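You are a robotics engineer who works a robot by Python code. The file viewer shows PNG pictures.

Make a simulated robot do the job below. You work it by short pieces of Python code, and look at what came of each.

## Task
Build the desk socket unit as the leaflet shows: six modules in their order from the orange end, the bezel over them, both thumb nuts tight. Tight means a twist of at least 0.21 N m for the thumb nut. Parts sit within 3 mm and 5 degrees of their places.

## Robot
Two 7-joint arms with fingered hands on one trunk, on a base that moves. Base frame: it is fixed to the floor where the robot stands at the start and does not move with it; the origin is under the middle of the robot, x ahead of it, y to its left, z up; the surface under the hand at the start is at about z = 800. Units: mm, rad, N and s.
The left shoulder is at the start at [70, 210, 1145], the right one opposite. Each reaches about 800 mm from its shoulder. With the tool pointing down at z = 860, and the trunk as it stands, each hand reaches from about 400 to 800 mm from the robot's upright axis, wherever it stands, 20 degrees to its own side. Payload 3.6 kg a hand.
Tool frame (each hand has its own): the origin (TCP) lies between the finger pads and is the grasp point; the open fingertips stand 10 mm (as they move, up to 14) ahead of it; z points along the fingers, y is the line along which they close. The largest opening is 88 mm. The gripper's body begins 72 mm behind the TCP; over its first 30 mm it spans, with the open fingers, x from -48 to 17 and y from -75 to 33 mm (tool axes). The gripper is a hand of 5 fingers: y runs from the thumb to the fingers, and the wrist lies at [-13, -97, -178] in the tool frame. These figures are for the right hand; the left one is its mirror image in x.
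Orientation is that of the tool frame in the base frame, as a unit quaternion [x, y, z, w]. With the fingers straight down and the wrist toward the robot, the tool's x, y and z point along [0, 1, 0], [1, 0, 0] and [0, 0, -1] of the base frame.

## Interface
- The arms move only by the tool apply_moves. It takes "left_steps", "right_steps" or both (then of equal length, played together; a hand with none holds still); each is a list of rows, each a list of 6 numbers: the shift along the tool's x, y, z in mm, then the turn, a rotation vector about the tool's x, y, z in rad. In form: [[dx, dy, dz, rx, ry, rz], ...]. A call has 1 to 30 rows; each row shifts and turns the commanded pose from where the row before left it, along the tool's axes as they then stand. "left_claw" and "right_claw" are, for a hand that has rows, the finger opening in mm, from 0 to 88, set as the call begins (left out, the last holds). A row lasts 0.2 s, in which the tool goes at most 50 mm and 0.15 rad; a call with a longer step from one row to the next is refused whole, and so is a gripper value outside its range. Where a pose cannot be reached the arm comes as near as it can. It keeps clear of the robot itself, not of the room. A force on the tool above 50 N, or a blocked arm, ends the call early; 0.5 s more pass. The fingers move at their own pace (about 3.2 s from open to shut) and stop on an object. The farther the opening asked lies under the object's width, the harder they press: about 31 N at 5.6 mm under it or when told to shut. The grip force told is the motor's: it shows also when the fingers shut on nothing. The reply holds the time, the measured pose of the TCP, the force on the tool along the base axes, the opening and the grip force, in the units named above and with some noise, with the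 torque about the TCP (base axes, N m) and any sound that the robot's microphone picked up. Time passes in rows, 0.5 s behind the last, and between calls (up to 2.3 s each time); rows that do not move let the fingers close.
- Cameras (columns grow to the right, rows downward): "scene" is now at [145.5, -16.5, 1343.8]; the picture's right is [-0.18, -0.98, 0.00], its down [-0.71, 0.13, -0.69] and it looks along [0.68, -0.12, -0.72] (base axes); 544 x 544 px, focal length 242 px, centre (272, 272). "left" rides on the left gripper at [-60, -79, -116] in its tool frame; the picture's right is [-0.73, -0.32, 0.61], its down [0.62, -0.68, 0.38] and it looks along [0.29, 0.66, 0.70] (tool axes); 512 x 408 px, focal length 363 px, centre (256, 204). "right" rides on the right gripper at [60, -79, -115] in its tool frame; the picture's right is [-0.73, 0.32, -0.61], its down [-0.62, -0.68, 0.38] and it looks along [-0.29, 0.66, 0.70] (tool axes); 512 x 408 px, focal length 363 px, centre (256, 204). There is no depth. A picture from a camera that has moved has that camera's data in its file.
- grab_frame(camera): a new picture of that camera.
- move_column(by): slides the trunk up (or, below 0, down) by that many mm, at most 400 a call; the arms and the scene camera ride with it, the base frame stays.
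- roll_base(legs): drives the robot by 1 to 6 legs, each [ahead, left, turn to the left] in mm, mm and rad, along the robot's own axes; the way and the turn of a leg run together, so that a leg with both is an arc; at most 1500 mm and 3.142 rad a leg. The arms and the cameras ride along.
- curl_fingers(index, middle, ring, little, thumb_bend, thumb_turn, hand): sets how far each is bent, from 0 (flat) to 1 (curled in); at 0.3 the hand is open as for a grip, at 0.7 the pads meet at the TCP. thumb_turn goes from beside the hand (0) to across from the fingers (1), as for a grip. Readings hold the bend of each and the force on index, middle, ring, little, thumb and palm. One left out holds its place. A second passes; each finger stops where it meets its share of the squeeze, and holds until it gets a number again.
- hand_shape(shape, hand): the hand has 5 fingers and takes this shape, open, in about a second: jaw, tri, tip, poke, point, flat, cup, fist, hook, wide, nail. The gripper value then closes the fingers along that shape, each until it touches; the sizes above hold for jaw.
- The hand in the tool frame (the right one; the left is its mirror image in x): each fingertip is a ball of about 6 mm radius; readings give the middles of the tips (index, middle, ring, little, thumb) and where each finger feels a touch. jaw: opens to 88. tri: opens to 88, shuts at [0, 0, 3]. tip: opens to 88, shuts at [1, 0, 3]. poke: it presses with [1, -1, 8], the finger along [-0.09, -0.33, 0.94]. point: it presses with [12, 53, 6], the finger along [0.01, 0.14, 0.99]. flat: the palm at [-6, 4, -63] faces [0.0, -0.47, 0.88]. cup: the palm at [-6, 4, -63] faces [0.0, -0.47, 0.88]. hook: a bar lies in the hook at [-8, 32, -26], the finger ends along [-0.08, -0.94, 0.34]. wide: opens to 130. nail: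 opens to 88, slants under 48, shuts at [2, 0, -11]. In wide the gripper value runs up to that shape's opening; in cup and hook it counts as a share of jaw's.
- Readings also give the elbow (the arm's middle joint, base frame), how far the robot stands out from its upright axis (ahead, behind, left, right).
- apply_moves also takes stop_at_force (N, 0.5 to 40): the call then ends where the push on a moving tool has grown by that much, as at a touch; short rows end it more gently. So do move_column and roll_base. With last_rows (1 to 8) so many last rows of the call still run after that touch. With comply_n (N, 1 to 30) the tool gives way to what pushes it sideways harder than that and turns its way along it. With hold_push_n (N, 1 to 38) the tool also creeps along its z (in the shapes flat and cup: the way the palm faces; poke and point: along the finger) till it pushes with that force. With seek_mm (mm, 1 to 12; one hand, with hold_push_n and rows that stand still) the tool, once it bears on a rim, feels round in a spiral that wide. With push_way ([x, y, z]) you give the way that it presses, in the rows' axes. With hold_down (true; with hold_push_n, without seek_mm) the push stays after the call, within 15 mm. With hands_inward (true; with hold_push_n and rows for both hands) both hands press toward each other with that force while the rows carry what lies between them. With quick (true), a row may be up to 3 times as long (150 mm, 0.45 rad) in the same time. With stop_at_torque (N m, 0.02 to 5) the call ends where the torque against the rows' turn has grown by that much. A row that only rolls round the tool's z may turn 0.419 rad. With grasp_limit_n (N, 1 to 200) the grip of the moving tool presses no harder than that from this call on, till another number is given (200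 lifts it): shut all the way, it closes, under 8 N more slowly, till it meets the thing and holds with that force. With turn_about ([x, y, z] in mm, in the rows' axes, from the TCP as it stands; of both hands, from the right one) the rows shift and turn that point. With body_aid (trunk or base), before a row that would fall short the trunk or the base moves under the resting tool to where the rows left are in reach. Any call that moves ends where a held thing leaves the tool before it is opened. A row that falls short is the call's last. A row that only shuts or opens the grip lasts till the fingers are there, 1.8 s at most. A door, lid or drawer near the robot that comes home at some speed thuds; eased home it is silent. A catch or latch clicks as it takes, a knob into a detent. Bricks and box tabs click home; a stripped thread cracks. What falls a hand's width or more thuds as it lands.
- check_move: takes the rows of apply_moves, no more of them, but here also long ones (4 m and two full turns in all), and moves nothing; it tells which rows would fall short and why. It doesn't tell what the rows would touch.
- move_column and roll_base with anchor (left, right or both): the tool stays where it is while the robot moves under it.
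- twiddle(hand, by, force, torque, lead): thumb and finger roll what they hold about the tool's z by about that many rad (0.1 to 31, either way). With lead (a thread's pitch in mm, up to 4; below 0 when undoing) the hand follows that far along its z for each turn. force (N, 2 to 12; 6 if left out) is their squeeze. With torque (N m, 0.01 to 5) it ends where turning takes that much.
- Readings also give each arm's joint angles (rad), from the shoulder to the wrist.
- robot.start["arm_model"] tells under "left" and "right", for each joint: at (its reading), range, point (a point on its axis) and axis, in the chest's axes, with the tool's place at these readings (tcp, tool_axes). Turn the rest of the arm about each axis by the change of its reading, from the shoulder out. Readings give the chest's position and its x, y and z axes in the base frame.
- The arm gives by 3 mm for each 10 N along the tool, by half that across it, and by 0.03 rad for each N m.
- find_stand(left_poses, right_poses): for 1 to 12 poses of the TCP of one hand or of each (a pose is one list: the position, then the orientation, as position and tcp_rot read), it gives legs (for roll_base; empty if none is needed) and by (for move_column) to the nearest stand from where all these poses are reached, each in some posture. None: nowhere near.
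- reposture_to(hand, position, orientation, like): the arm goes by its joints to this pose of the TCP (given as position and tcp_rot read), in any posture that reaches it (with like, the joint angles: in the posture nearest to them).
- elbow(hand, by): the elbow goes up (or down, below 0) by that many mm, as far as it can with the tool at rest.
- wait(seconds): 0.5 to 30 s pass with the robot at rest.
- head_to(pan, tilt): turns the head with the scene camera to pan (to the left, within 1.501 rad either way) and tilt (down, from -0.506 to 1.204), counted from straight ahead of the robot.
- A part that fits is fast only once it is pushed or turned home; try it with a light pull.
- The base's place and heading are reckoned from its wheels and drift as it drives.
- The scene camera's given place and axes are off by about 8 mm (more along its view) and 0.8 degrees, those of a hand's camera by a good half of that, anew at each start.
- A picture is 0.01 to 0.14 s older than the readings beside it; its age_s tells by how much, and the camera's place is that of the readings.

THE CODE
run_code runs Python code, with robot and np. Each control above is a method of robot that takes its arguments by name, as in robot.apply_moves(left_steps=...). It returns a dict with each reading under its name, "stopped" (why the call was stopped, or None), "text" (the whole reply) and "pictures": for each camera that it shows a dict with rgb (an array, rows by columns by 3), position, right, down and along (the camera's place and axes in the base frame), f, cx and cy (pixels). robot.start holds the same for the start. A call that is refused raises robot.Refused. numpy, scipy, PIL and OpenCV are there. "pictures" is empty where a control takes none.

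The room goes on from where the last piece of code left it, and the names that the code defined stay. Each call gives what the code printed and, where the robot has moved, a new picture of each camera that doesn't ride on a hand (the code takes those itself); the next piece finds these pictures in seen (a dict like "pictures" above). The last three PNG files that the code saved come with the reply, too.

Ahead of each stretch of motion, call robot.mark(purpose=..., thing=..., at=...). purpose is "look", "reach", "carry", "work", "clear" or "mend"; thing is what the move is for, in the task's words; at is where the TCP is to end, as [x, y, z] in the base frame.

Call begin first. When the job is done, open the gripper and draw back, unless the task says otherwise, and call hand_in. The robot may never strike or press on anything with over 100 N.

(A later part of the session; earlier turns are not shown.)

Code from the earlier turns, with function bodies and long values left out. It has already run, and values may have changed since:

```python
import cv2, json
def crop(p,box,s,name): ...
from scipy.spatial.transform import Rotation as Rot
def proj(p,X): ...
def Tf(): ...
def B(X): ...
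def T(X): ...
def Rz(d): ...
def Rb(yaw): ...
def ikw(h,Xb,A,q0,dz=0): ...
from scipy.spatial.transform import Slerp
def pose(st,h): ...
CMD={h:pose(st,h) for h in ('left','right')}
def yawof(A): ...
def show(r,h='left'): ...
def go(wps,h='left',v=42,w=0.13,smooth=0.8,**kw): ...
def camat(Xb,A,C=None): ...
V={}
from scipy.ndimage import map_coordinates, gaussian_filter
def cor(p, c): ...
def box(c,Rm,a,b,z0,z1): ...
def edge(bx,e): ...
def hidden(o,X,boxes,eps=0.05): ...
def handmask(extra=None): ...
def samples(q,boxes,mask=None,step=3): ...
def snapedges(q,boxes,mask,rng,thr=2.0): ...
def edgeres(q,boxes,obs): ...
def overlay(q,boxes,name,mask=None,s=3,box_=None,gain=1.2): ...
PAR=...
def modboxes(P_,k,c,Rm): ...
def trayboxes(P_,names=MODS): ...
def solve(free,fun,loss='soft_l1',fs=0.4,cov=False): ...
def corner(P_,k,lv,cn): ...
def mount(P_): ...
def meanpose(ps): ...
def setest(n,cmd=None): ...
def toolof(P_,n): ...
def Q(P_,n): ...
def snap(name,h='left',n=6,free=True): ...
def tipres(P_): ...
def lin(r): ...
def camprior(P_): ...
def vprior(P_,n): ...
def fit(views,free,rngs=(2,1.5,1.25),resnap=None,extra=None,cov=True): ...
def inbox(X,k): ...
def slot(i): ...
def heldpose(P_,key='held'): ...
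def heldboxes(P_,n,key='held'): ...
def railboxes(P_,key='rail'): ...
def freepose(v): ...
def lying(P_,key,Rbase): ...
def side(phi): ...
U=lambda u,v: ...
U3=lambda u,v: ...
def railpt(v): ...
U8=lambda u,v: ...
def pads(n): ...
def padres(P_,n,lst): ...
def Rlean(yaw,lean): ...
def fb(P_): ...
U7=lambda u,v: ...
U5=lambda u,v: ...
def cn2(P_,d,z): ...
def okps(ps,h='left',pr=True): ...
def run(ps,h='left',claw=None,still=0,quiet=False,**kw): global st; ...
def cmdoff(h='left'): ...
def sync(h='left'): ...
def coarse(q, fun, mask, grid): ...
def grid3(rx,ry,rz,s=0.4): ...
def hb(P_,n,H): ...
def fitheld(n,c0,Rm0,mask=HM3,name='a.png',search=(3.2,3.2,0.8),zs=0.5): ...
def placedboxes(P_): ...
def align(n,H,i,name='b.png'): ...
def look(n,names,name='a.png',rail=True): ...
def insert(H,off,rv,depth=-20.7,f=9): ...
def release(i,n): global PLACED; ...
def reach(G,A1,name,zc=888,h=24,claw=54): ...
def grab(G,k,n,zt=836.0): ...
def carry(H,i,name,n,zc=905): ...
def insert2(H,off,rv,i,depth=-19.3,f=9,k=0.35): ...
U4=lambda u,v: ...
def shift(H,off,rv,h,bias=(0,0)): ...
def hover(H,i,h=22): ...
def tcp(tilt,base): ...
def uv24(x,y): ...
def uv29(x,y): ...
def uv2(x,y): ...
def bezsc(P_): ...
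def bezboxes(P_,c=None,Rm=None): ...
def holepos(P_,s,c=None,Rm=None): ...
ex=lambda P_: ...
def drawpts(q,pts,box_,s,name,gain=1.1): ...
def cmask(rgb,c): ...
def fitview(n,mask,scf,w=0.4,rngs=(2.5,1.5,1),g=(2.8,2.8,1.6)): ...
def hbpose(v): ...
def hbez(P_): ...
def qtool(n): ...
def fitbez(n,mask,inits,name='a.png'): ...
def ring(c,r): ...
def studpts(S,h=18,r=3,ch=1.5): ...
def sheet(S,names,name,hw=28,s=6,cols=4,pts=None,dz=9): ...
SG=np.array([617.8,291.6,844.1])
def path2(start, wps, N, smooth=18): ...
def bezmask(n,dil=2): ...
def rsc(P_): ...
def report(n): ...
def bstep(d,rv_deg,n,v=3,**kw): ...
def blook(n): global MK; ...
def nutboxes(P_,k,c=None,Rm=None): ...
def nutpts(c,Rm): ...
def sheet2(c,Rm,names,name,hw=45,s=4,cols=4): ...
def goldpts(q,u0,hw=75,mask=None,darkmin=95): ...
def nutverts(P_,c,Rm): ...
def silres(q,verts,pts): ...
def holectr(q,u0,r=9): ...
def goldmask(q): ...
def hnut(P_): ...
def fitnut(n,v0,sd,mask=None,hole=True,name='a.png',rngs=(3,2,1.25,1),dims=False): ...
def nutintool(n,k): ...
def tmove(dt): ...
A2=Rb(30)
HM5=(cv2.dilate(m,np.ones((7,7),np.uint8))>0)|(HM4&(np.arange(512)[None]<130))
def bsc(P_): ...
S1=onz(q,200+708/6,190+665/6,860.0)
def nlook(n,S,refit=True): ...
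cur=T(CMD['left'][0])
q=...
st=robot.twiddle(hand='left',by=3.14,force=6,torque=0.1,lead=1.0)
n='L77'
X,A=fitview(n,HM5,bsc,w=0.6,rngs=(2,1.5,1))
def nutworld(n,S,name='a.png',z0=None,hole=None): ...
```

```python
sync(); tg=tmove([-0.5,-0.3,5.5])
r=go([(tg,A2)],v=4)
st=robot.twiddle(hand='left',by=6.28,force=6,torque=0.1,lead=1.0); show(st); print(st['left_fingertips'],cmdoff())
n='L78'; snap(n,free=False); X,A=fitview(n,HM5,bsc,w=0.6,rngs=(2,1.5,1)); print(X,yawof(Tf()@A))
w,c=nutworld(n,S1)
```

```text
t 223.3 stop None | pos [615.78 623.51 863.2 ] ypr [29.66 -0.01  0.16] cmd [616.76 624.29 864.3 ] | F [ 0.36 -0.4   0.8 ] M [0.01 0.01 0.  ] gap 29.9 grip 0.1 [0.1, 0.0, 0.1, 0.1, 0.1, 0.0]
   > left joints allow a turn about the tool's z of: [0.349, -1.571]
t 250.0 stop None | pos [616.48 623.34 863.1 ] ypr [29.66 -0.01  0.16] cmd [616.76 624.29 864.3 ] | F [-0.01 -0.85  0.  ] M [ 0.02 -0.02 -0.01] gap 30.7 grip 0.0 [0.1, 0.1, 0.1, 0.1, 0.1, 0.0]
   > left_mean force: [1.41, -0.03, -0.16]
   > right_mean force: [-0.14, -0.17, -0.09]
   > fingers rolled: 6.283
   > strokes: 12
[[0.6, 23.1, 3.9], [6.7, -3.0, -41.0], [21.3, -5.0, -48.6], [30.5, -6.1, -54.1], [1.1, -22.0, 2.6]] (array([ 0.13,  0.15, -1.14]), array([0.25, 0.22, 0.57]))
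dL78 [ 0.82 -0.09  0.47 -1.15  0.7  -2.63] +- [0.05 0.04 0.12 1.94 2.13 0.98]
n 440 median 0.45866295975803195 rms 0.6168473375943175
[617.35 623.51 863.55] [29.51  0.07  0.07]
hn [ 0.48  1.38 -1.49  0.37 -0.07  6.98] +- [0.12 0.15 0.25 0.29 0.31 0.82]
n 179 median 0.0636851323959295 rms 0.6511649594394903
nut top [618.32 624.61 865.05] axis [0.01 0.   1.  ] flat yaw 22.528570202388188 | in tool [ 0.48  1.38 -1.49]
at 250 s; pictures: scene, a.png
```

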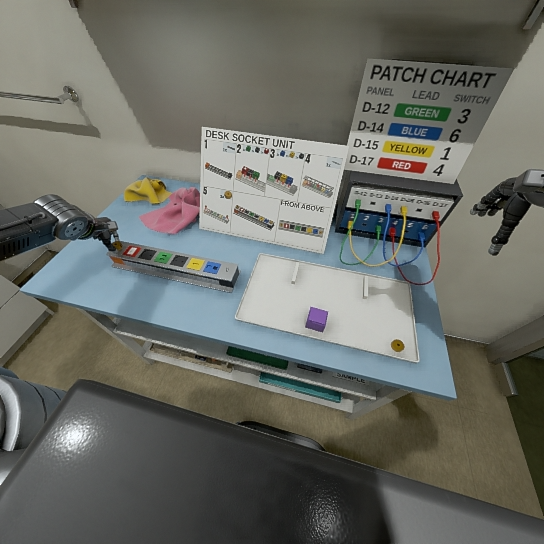

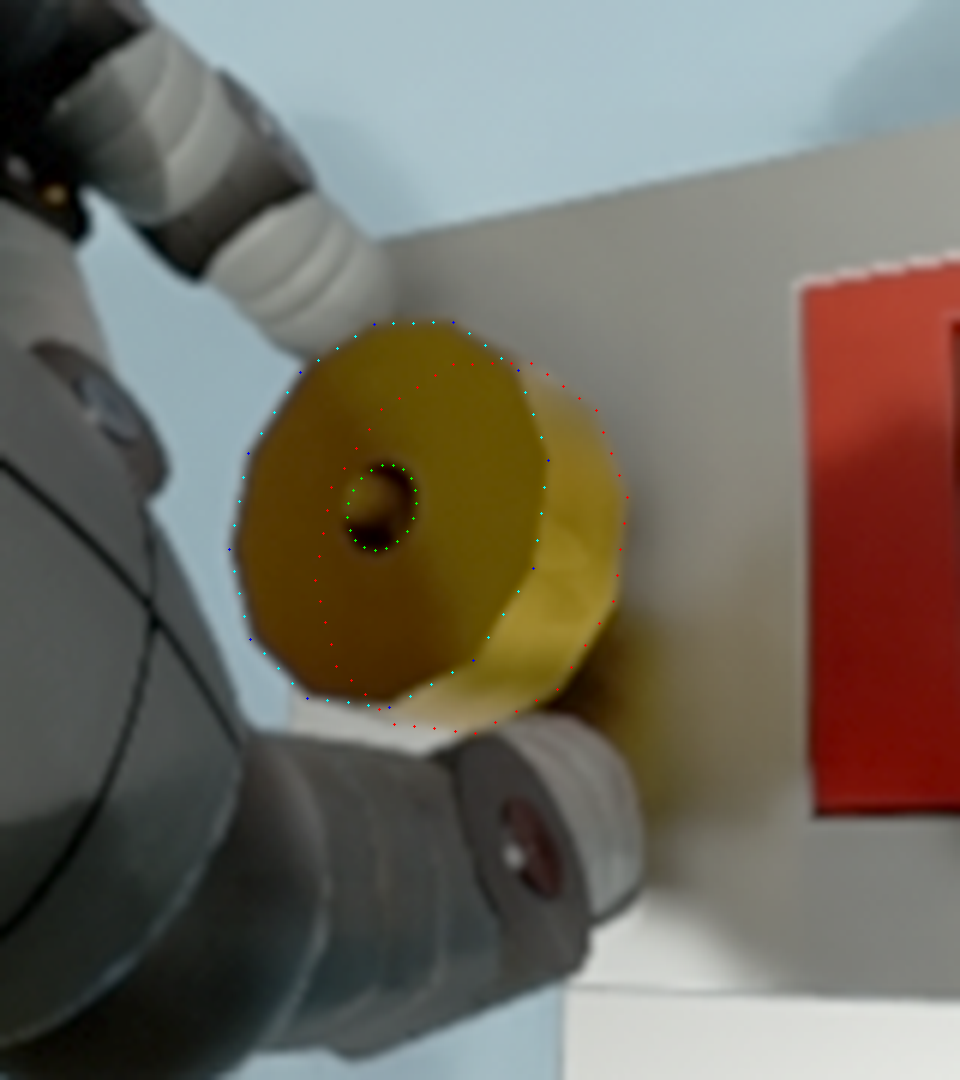

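```python
st=robot.twiddle(hand='left',by=18,force=6,torque=0.30,lead=1.3); show(st); print(st['left_fingertips'],cmdoff())
n='L79'; snap(n,free=False); X,A=fitview(n,HM5,bsc,w=0.6,rngs=(2,1.5,1)); print(X,yawof(Tf()@A))
w,c=nutworld(n,S1)
```

```text
t 319.6 stop None | pos [616.82 623.89 864.8 ] ypr [29.08 -0.51  0.28] cmd [616.76 624.29 864.3 ] | F [-0.03  0.09 -0.4 ] M [ 0.   -0.03  0.01] gap 30.8 grip 0.0 [0.1, 0.0, 0.0, 0.0, 0.1, 0.0]
   > left_mean force: [0.71, -2.46, -0.47]
   > right_mean force: [0.13, 0.16, 0.08]
   > fingers rolled: 15.516
   > strokes: 23
[[-1.6, 20.9, 2.6], [7.7, -2.5, -39.7], [21.7, -6.0, -49.4], [29.9, -7.4, -52.7], [0.5, -21.8, 3.3]] (array([ 1.78, -1.24, -0.28]), array([0.32, 0.21, 0.34]))
dL79 [ 2.2  -0.97 -0.05  2.14  1.51 -1.89] +- [0.06 0.04 0.11 1.93 2.16 0.93]
n 442 median 0.39660560822781155 rms 0.5956830425786557
[620.03 623.19 864.87] [28.99 -0.53  0.37]
hn [ 2.14 -0.77  1.97  0.74 -0.33  0.47] +- [0.17 0.23 0.36 0.37 0.34 1.01]
n 163 median 0.11157269094793976 rms 0.6718366287685461
nut top [618.33 624.72 862.91] axis [0. 0. 1.] flat yaw 28.526632819882092 | in tool [ 2.14 -0.77  1.97]
at 320 s; pictures: scene, a.png
```

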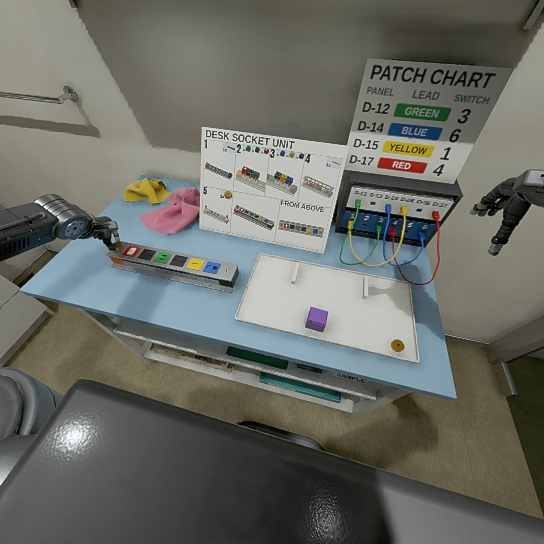

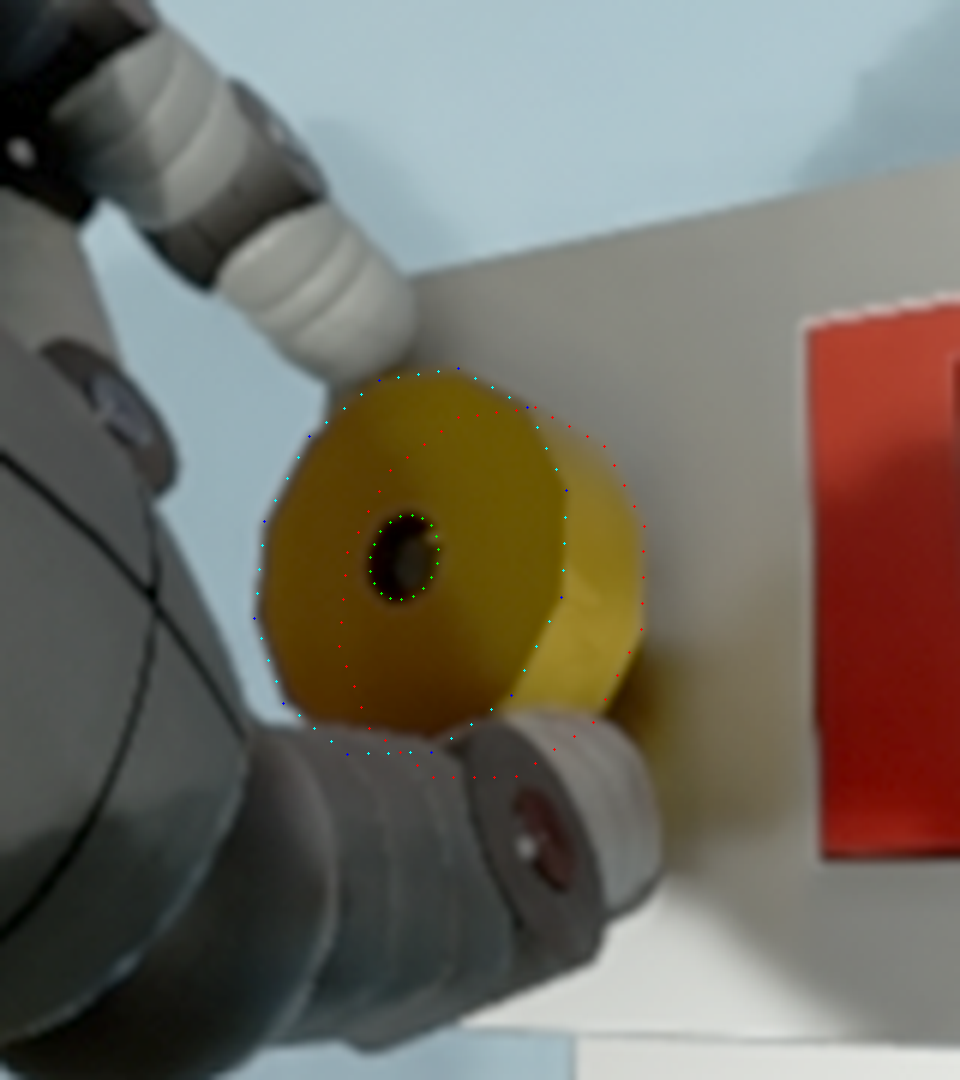

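```python
print(st['text']); print([k for k in st]); print(st['stopped'])
```

```text
t: 319.6
left_position: [793.0, 375.3, 864.8]
left_tcp_rot: [0.649, 0.761, 0.005, 0.001]
left_wrist_force: [0.0, 0.1, -0.4]
left_mean force: [0.71, -2.46, -0.47]
left_wrist_torque: [-0.01, -0.03, 0.01]
left_finger_gap: 30.8
left_grip_force: 0.0
left_shape: tip
left_bend: [0.56, 0.93, 0.97, 0.97, 0.56, 1.0]
left_finger forces: [0.1, 0.0, 0.0, 0.0, 0.1, 0.0]
left_fingertips: [[-1.6, 20.9, 2.6], [7.7, -2.5, -39.7], [21.7, -6.0, -49.4], [29.9, -7.4, -52.7], [0.5, -21.8, 3.3]]
left_joint angles: [1.445, 1.531, -1.782, 1.588, 1.035, -0.733, 0.88]
left_elbow: [429.7, 458.5, 1137.5]
right_position: [534.6, -401.7, 1085.7]
right_tcp_rot: [0.822, 0.57, 0.0, -0.001]
right_wrist_force: [0.1, -0.2, -0.2]
right_mean force: [0.13, 0.16, 0.08]
right_wrist_torque: [0.01, 0.0, 0.0]
right_finger_gap: 87.8
right_grip_force: 0.0
right_shape: jaw
right_bend: [0.3, 0.3, 0.3, 0.3, 0.3, 0.97]
right_finger forces: [0.0, 0.0, 0.1, 0.1, 0.0, 0.0]
right_fingertips: [[4.9, 49.1, 2.3], [-9.0, 50.4, 2.5], [-23.5, 49.5, 0.4], [-35.9, 48.2, -16.4], [-0.1, -51.0, 0.9]]
right_joint angles: [1.854, 1.134, -1.524, 2.04, -1.838, 1.389, -2.215]
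right_elbow: [184.1, -510.1, 1196.5]
trunk travel left (down, up): [-686.0, 254.0]
robot x, y, heading: [148.0, 9.9, -0.361]
stands out: [573.0, 267.0, 622.0, 541.0]
chest position: [149.3, 10.5, 1150.4]
chest axes: [[0.9364, -0.351, -0.0021], [0.351, 0.9364, -0.0007], [0.0022, -0.0001, 1.0]]
head pan, tilt: [0.25, 0.918]
fingers rolled: 15.516
strokes: 23
['stopped', 'text', 't', 'left_position', 'left_tcp_rot', 'left_wrist_force', 'left_mean force', 'left_wrist_torque', 'left_finger_gap', 'left_grip_force', 'left_shape', 'left_bend', 'left_finger forces', 'left_fingertips', 'left_joint angles', 'left_elbow', 'right_position', 'right_tcp_rot', 'right_wrist_force', 'right_mean force', 'right_wrist_torque', 'right_finger_gap', 'right_grip_force', 'right_shape', 'right_bend', 'right_finger forces', 'right_fingertips', 'right_joint angles', 'right_elbow', 'trunk travel left (down, up)', 'robot x, y, heading', 'stands out', 'chest position', 'chest axes', 'head pan, tilt', 'fingers rolled', 'strokes', 'pictures']
None
at 320 s; pictures: none, as the robot has not moved
```

```python
CMD['left']=pose(st,'left'); d=sync(); print(d,T(CMD['left'][0]),yawof(CMD['left'][1]))
tg=tmove([1.6,-0.6,4.0]); A2=Rb(29)
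r=go([(tg,A2)],v=4)
n='L80'; snap(n,free=False); X,A=fitview(n,HM5,bsc,w=0.6,rngs=(2,1.5,1)); print(X,yawof(Tf()@A))
w,c=nutworld(n,S1)
```

```text
[ 1.73 -0.74 -0.81] [618.55 623.14 863.99] [29.08 -0.51  0.28]
t 320.9 stop None | pos [617.26 625.01 860.8 ] ypr [29.08  0.41 -0.05] cmd [617.27 624.29 860.  ] | F [ 0.75  0.27 -0.9 ] M [0.02 0.01 0.02] gap 30.9 grip 0.2 [0.0, 0.0, 0.0, 0.0, 0.0, 0.0]
   > left joints allow a turn about the tool's z of: [0.349, -1.571]
dL80 [ 1.44 -0.6   0.12  0.05 -0.1  -3.18] +- [0.05 0.04 0.11 1.88 2.07 0.96]
n 442 median 0.4265320016434281 rms 0.5849279673272878
[618.63 624.6  860.84] [28.91  0.36 -0.12]
hn [ 0.41  0.11 -1.67  0.03  0.46  0.72] +- [0.13 0.17 0.26 0.31 0.31 0.89]
n 175 median 0.12374296952451366 rms 0.6502140643269957
nut top [618.54 625.02 862.51] axis [ 0.01 -0.    1.  ] flat yaw 28.191441727871293 | in tool [ 0.41  0.11 -1.67]
at 321 s; pictures: scene, a.png
```

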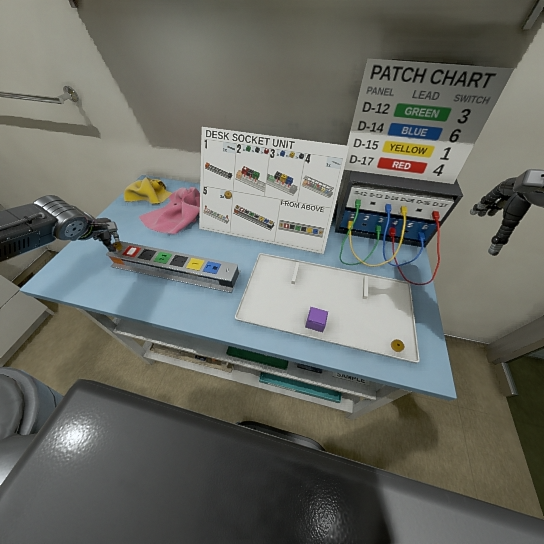

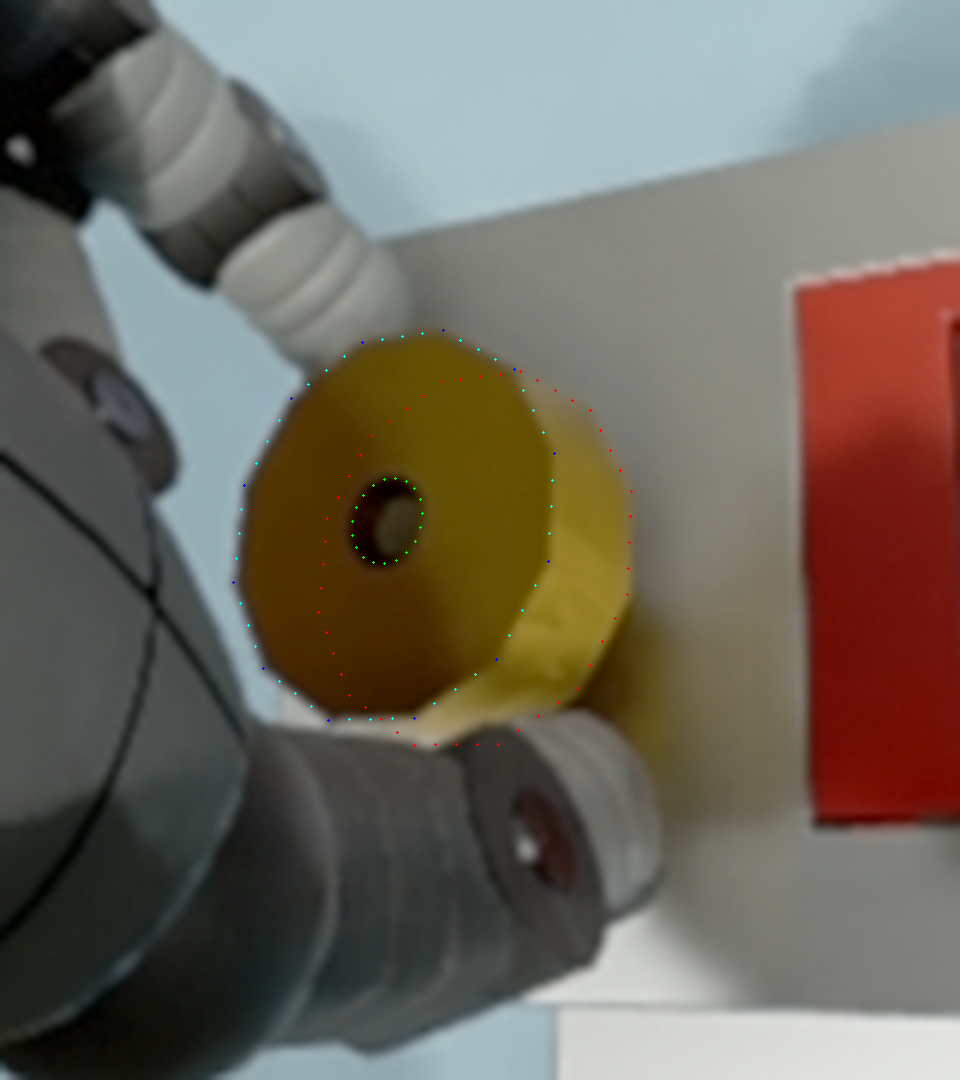

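```python
r=run([],claw=0,still=1,grasp_limit_n=200); print(st['left_fingertips'])
cur=T(CMD['left'][0])
r=run([(B(cur),Rb(y)) for y in np.arange(29-2.5,29-35.1,-2.5)],stop_at_torque=0.28); print(st['left_fingertips'])
n='L81'; snap(n,free=False); X,A=fitview(n,HM5,bsc,w=0.6,rngs=(2,1.5,1)); print(X,yawof(Tf()@A))
w,c=nutworld(n,S1); overlay(Q(PAR,n),bsc(PAR),'b.png',HM5,3,(150,100,512,408))
```

```text
t 322.3 stop None | pos [617.08 624.62 859.8 ] ypr [29.08  0.41 -0.05] cmd [617.27 624.29 860.  ] | F [-1.92 -2.61  0.2 ] M [ 0.   -0.03  0.  ] gap 17.9 grip 30.9 [27.3, 0.0, 0.1, 0.1, 29.9, 0.0]
   > left_mean force: [-1.1, -0.5, 0.04]
   > left_touch: [[0.5, 14.0, 3.1], -, -, -, [0.3, -13.0, 2.0]]
   > right_mean force: [0.32, -0.11, -0.13]
   > left joints allow a turn about the tool's z of: [0.349, -1.571]
[[0.7, 16.3, 2.9], [8.2, -3.2, -46.4], [21.3, -5.6, -52.8], [29.8, -5.7, -57.0], [-0.2, -16.3, 2.2]]
t 326.1 stop stopped in row 11 (left hand): the torque grew by the amount asked; the commanded pose is now the measured one | pos [616.56 626.35 860.1 ] ypr [ 6.03  0.05 -0.25] cmd [616.56 626.35 860.1 ] | F [-3.63 -1.43  0.1 ] M [-0.   -0.02  0.32] gap 19.0 grip 30.6 [27.7, 0.0, 0.0, 0.0, 31.5, 0.0]
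   > left_touch: [[0.8, 15.8, 2.9], -, -, -, [-2.4, -11.7, 1.4]]
   > left joints allow a turn about the tool's z of: [0.0, 0.0]
   > stopped in row 11 (left hand): the torque grew by the amount asked; the commanded pose is now the measured one
[[0.2, 17.9, 3.7], [7.8, -2.3, -50.2], [20.6, -3.8, -54.6], [31.1, -4.0, -58.8], [-2.0, -15.3, 2.5]]
dL81 [ 0.06 -1.16 -0.26  0.39 -3.4  -0.19] +- [0.05 0.04 0.13 1.73 1.98 0.91]
n 487 median 0.4127615982895829 rms 0.5337238745640774
[616.96 625.22 860.09] [ 6.07 -0.18 -0.27]
hn [ -0.56   1.31  -2.25   0.21   0.5  -13.82] +- [0.15 0.23 0.33 0.38 0.37 0.92]
n 154 median 0.07187262375120888 rms 0.4513846635384342
nut top [618.32 624.82 862.34] axis [ 0. -0.  1.] flat yaw 19.884099181539003 | in tool [-0.56  1.31 -2.25]
at 326 s; pictures: scene, a.png, b.png
```

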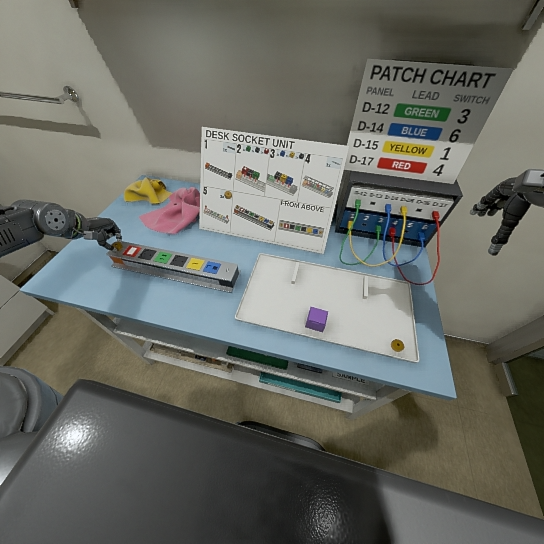

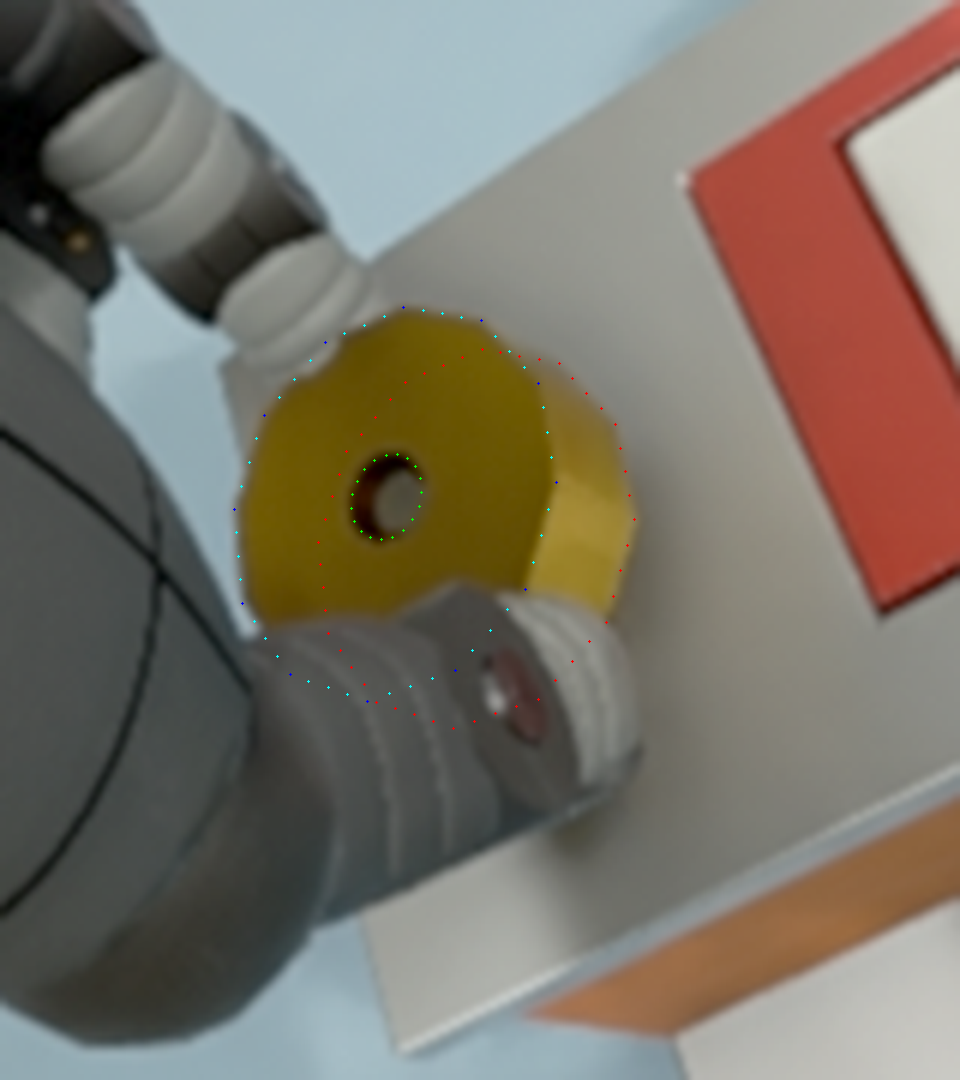

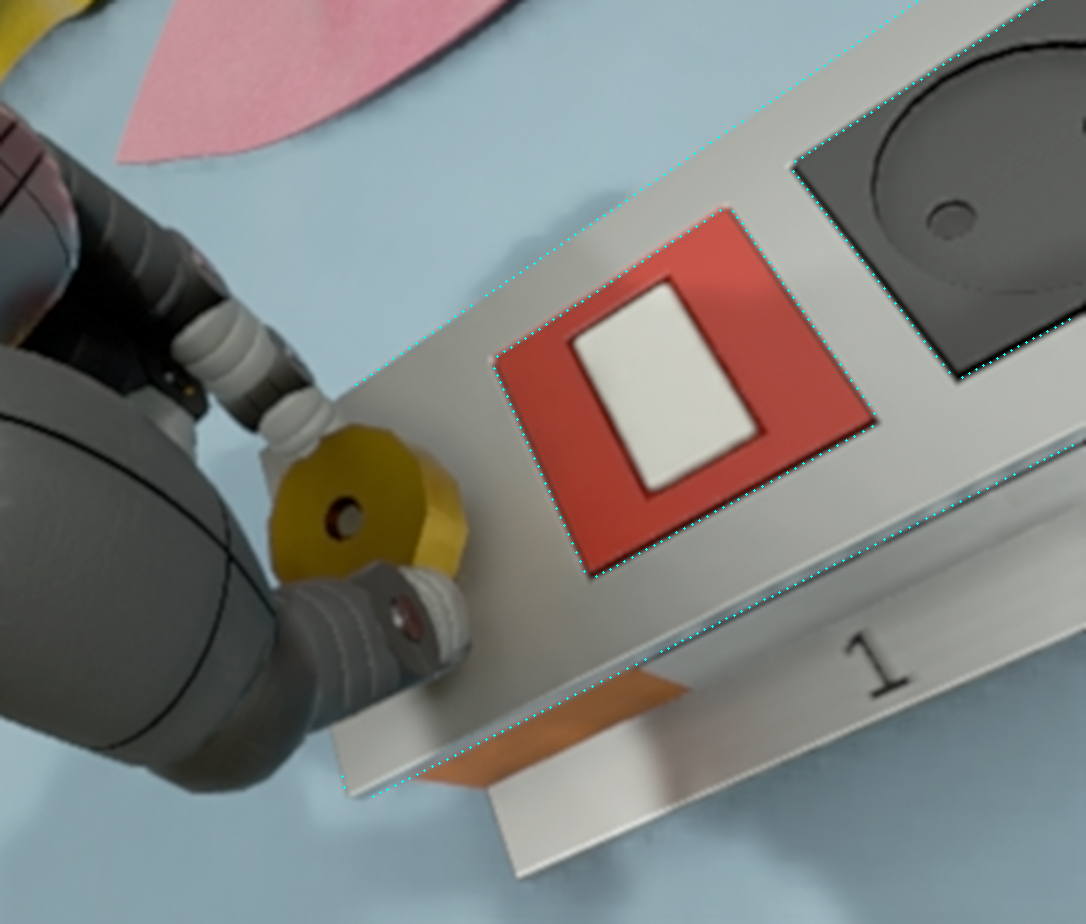

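```python
print(cmdoff())
cur=T(CMD['left'][0]); A0=CMD['left'][1]
G2=np.r_[PAR['nut2'][:2],816.5]
for yw in (-24.3,-54.3,-84.3):
    A1=Rb(yw); sl=Slerp([0,1],Rot.from_matrix([A0,A1]))
    wps=[(cur+[0,0,22],A0),(cur+[-4,-40,36],sl(0.03).as_matrix()),(G2+[5,45,72],sl(0.96).as_matrix()),(G2+[0,0,36],A1),(G2+[0,0,18],A1)]
    ps=path2(CMD['left'],wps,23,smooth=12); print(yw,max(np.linalg.norm(ps[i+1][0]-ps[i][0]) for i in range(len(ps)-1)),end=' '); okps(ps+[(B(G2),A1)])
    print(ikw('left',B(G2),A1,np.array([1.65,0.14,-2.14,1.74,0.76,-0.83,1.57])))
for y in (60,45,30,15,0,-15,-30): print(y,ikw('left',B(SG+[0,0,17]),Rb(y),np.array([1.65,1.0,-2.0,2.0,0.9,-0.9,1.4])))
```

```text
(array([-0.05, -0.43,  0.27]), array([0.16, 0.44, 0.3 ]))
-24.3 50.17123196913827 24 every row is in reach
(array([ 1.72, -0.4 , -2.22,  1.53,  0.96, -0.94,  1.92]), np.float64(0.006123088782231557))
-54.3 50.17123196913827 24 every row is in reach
(array([ 1.68, -0.25, -2.19,  1.56,  0.88, -0.61,  1.42]), np.float64(0.0010056201237001886))
-84.3 50.17123196913827 24 every row is in reach
(array([ 1.48, -0.1 , -1.98,  1.43,  1.41, -0.52,  0.18]), np.float64(0.00699175416660458))
60 (array([ 2.03,  0.47, -2.57,  1.99,  1.23, -1.23,  2.58]), np.float64(0.011334855887970738))
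45 (array([ 2.04,  0.56, -2.57,  2.07,  1.02, -1.18,  2.43]), np.float64(0.011022617519854502))
30 (array([ 2.04,  0.68, -2.57,  2.12,  0.84, -1.1 ,  2.23]), np.float64(0.009166259338632899))
15 (array([ 2.04,  0.79, -2.57,  2.15,  0.7 , -0.98,  1.99]), np.float64(0.0058259845778559525))
0 (array([ 1.95,  0.98, -2.43,  2.14,  0.66, -0.86,  1.61]), np.float64(0.003220880441733821))
-15 (array([ 1.81,  1.11, -2.25,  2.11,  0.76, -0.73,  1.15]), np.float64(0.000944813261045998))
-30 (array([ 1.79,  1.15, -2.21,  2.04,  1.02, -0.57,  0.67]), np.float64(0.0024676602347505536))
at 326 s; pictures: scene
```

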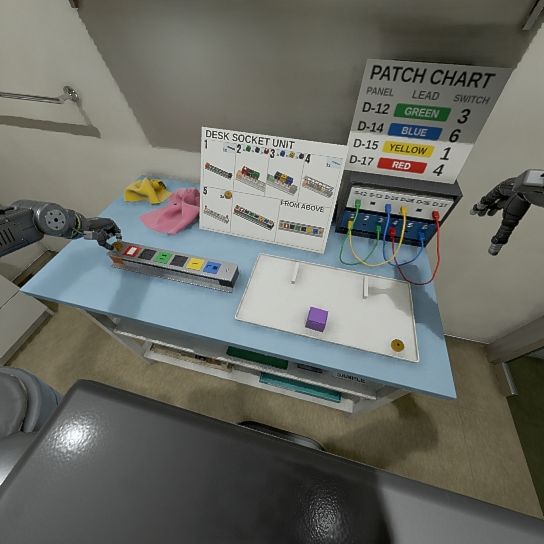

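```python
robot.mark(purpose="clear",thing="first thumb nut",at=list(B(cur+[0,0,22])))
r=run([],claw=37,still=1)
n='L82'; snap(n,free=False); X,A=fitview(n,HM5,bsc,w=0.6,rngs=(2,1.5,1)); w,c=nutworld(n,S1,'b.png')
A1=Rb(-54.3); sl=Slerp([0,1],Rot.from_matrix([A0,A1]))
wps=[(cur+[0,0,22],A0),(cur+[-4,-40,36],sl(0.03).as_matrix()),(G2+[5,45,72],sl(0.96).as_matrix()),(G2+[0,0,36],A1),(G2+[0,0,18],A1)]
robot.mark(purpose="reach",thing="second thumb nut",at=list(B(G2)))
r=run(path2(CMD['left'],wps,25,smooth=12)); print(st['left_fingertips'],st['left_joint angles'])
n='L83'; snap(n); v0=nutintool(n,'nut2'); print(v0,toolof(PAR,n)[0])
v=fitnut(n,v0,np.array([1.5,1.5,0.8,0.2,0.2,4]))
```

```text
t 327.8 stop None | pos [616.32 625.84 859.2 ] ypr [ 5.78 -0.04 -0.32] cmd [616.56 626.35 860.1 ] | F [0.36 0.77 0.2 ] M [ 0.01 -0.06  0.  ] gap 38.8 grip 0.0 [0.1, 0.0, 0.1, 0.0, 0.0, 0.0]
   > left_mean force: [-0.98, -0.36, 0.19]
   > right_mean force: [0.03, 0.09, -0.1]
   > left joints allow a turn about the tool's z of: [0.0, 0.0]
dL82 [ 1.09 -0.75  0.65  0.92 -2.46 -1.02] +- [0.06 0.04 0.13 1.72 1.84 0.98]
n 480 median 0.43779263652843226 rms 0.5094702521909527
hn [ -0.68   0.57  -2.59   0.3    0.44 -13.08] +- [0.11 0.15 0.24 0.29 0.3  0.78]
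n 174 median 0.05021971886533094 rms 0.5021349398559033
nut top [618.23 624.73 862.6 ] axis [ 0. -0.  1.] flat yaw 18.77437161238738 | in tool [-0.68  0.57 -2.59]
t 334.0 stop None | pos [ 523.79 -154.68  832.4 ] ypr [-54.6    0.13  -0.1 ] cmd [ 530.36 -154.5   834.5 ] | F [ 0.23 -0.34 -0.1 ] M [ 0.02 -0.02  0.03] gap 38.7 grip 0.0 [0.1, 0.0, 0.1, 0.1, 0.0, 0.1]
   > left joints allow a turn about the tool's z of: [1.745, -0.873]
[[-0.1, 24.4, 3.0], [8.3, -3.2, -40.0], [20.6, -6.5, -46.5], [30.0, -6.2, -51.4], [-0.3, -26.4, 2.0]] [1.183, -0.045, -1.651, 1.625, 0.698, -1.08, 0.878]
[ 4.06  2.86 15.6  -0.08  0.1  -0.23] [ 525.42 -154.52  832.98]
hn [ 4.37  3.72 13.57 -0.1   0.12 -0.11] +- [0.11 0.14 0.25 0.17 0.17 0.86]
n 175 median 0.10845852415595592 rms 0.45359101627780296
at 334 s; pictures: scene, b.png, a.png
```

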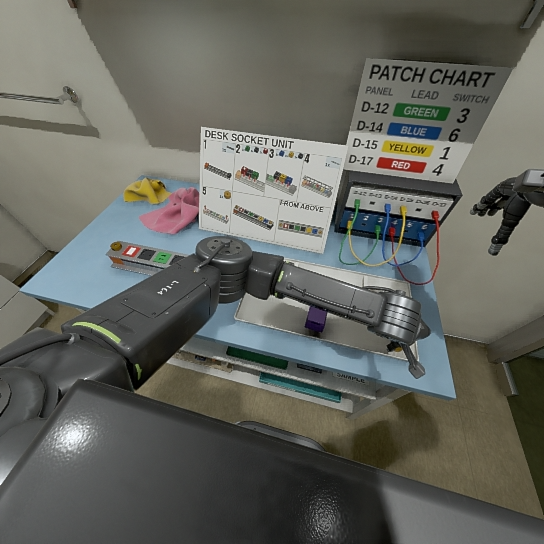

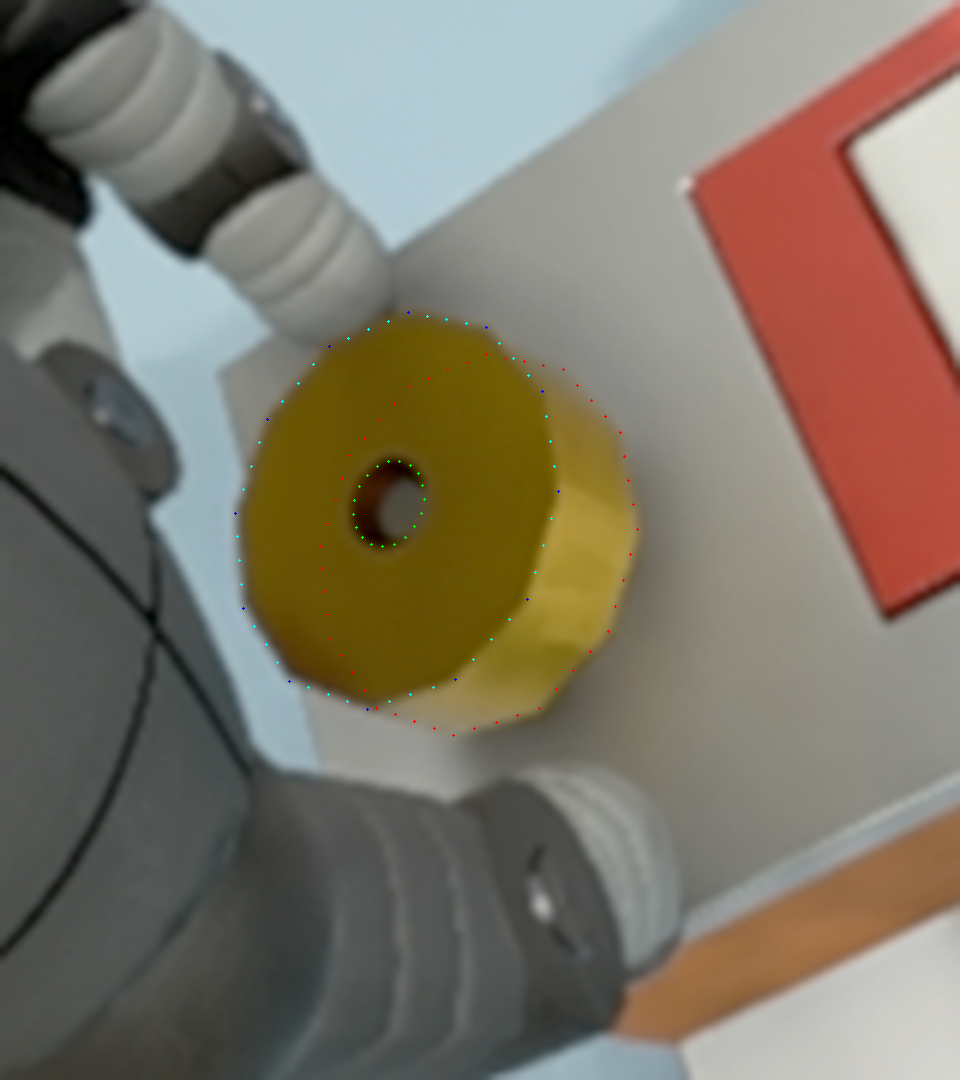

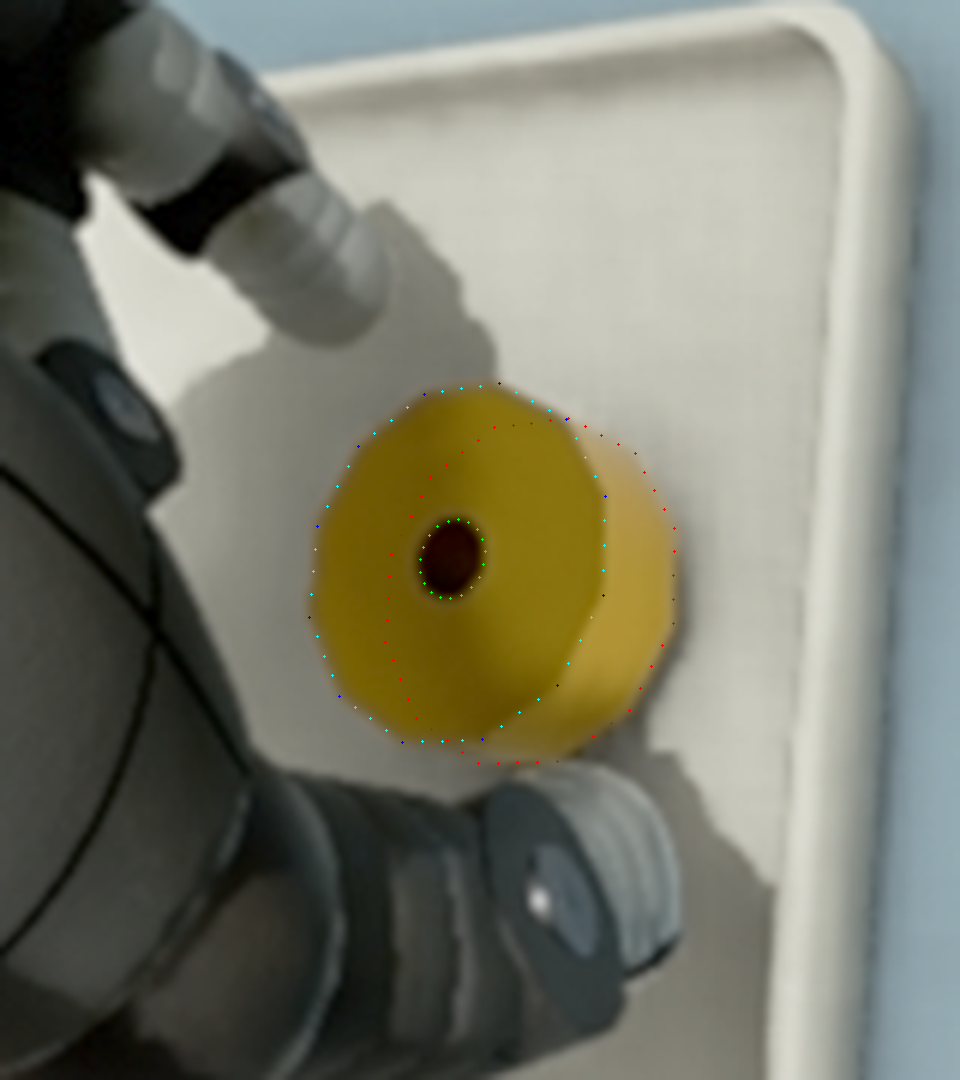

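```python
CMD['left']=(CMD['left'][0],Rb(-54.55)); print(sync(),T(CMD['left'][0])); A1=CMD['left'][1]
G2=tmove([4.0,3.6,14.6])
r=go([(tmove([3.8,3.4,6]),A1),(G2,A1)],v=7,smooth=0.4,claw=33); print(st['left_fingertips'])
n='L84'; snap(n); X0,A0_=toolof(PAR,'L83'); X,A=toolof(PAR,n); v0=np.r_[A.T@(X0+A0_@v[:3]-X),0,0,0]; print(v0,X)
v=fitnut(n,v0,np.array([1.5,1.5,1.0,0.2,0.2,3]))
```

```text
[-7.14  0.17 -1.48] [ 523.21 -154.33  833.02]
t 335.4 stop None | pos [ 529.2 -155.8  818.7] ypr [-54.6    0.13  -0.1 ] cmd [ 528.56 -154.94  818.42] | F [0.69 0.15 1.5 ] M [ 0.03 -0.04 -0.03] gap 35.2 grip 0.1 [1.0, 0.1, 0.0, 0.0, 0.0, 0.0]
   > left_touch: [[0.0, 19.9, 6.4], -, -, -, -]
   > left joints allow a turn about the tool's z of: [1.571, -0.873]
[[0.8, 24.5, 3.4], [8.1, -3.0, -38.8], [20.6, -6.5, -46.5], [31.3, -7.4, -51.7], [-0.2, -23.3, 2.3]]
[ 1.99  1.02 -0.92  0.    0.    0.  ] [ 528.9  -155.33  818.48]
hn [-2.09 -3.17 -0.24 -0.03  0.    3.93] +- [0.41 0.68 0.89 0.2  0.2  3.06]
n 105 median 0.32762169202441904 rms 0.7938488419670919
at 335 s; pictures: scene, a.png
```

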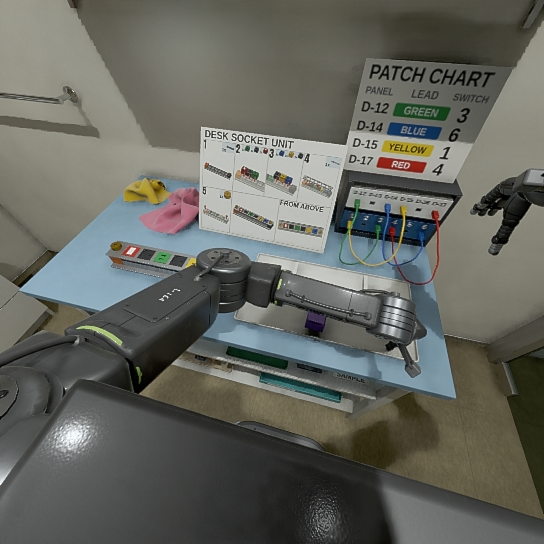

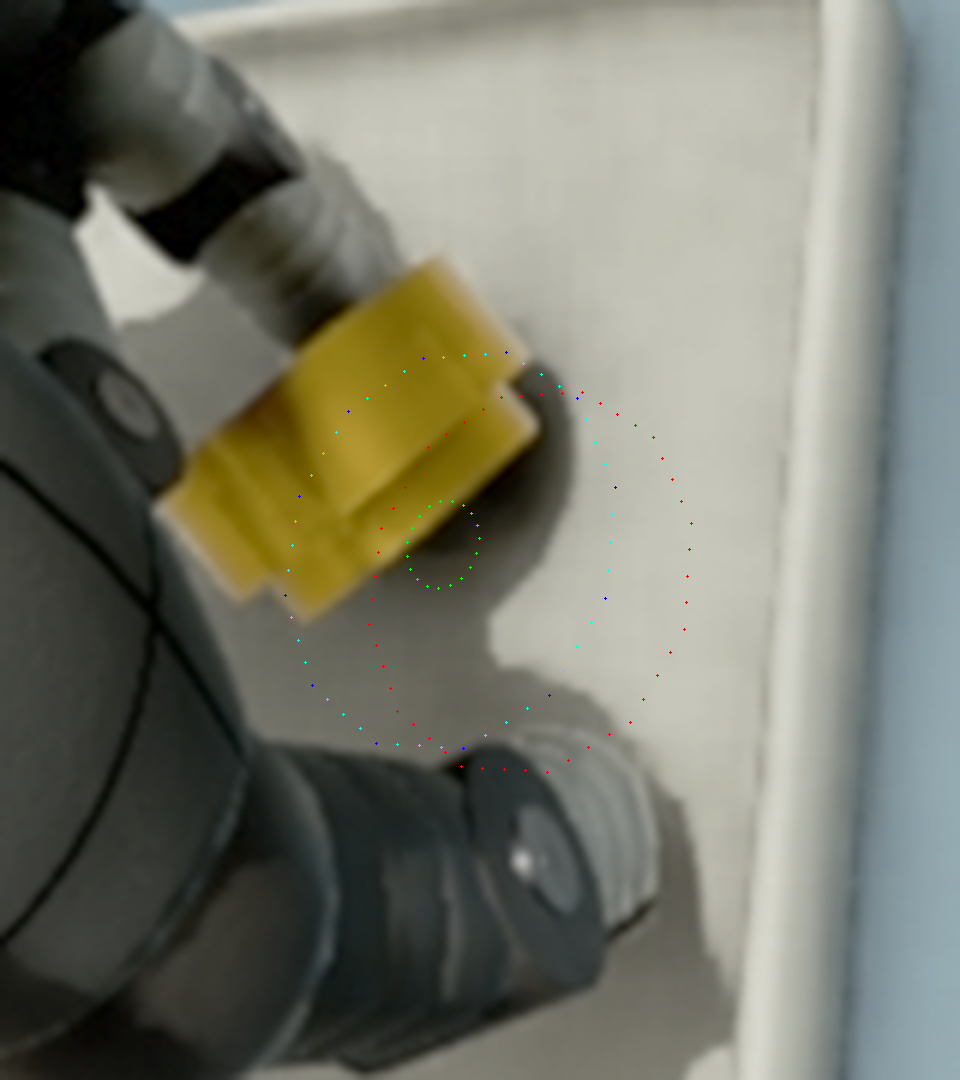

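```python
e=tmove([0,-11,-13]); robot.mark(purpose="mend",thing="second thumb nut",at=list(B(e)))
r=run([(B(tmove(d)),A1) for d in ([0,-1,-2.5],[0,-3,-6],[0,-6,-9.5],[0,-9,-12],[0,-11,-13])]); print(st['left_fingertips'])
n='L85'; snap(n); crop(V[n],(180,150,380,380),5,'a.png')
```

```text
t 336.9 stop None | pos [ 522.5  -145.57  831.4 ] ypr [-54.6    0.13  -0.1 ] cmd [ 522.18 -145.98  831.42] | F [-0.03  0.95 -0.6 ] M [ 0.03 -0.04  0.02] gap 33.3 grip 0.0 [0.0, 0.0, 0.1, 0.0, 0.0, 0.0]
   > left joints allow a turn about the tool's z of: [1.745, -0.873]
[[-0.8, 22.3, 2.8], [8.1, -3.0, -38.8], [20.6, -6.5, -46.5], [31.3, -7.4, -51.7], [-0.2, -23.3, 2.3]]
at 337 s; pictures: scene, a.png
```

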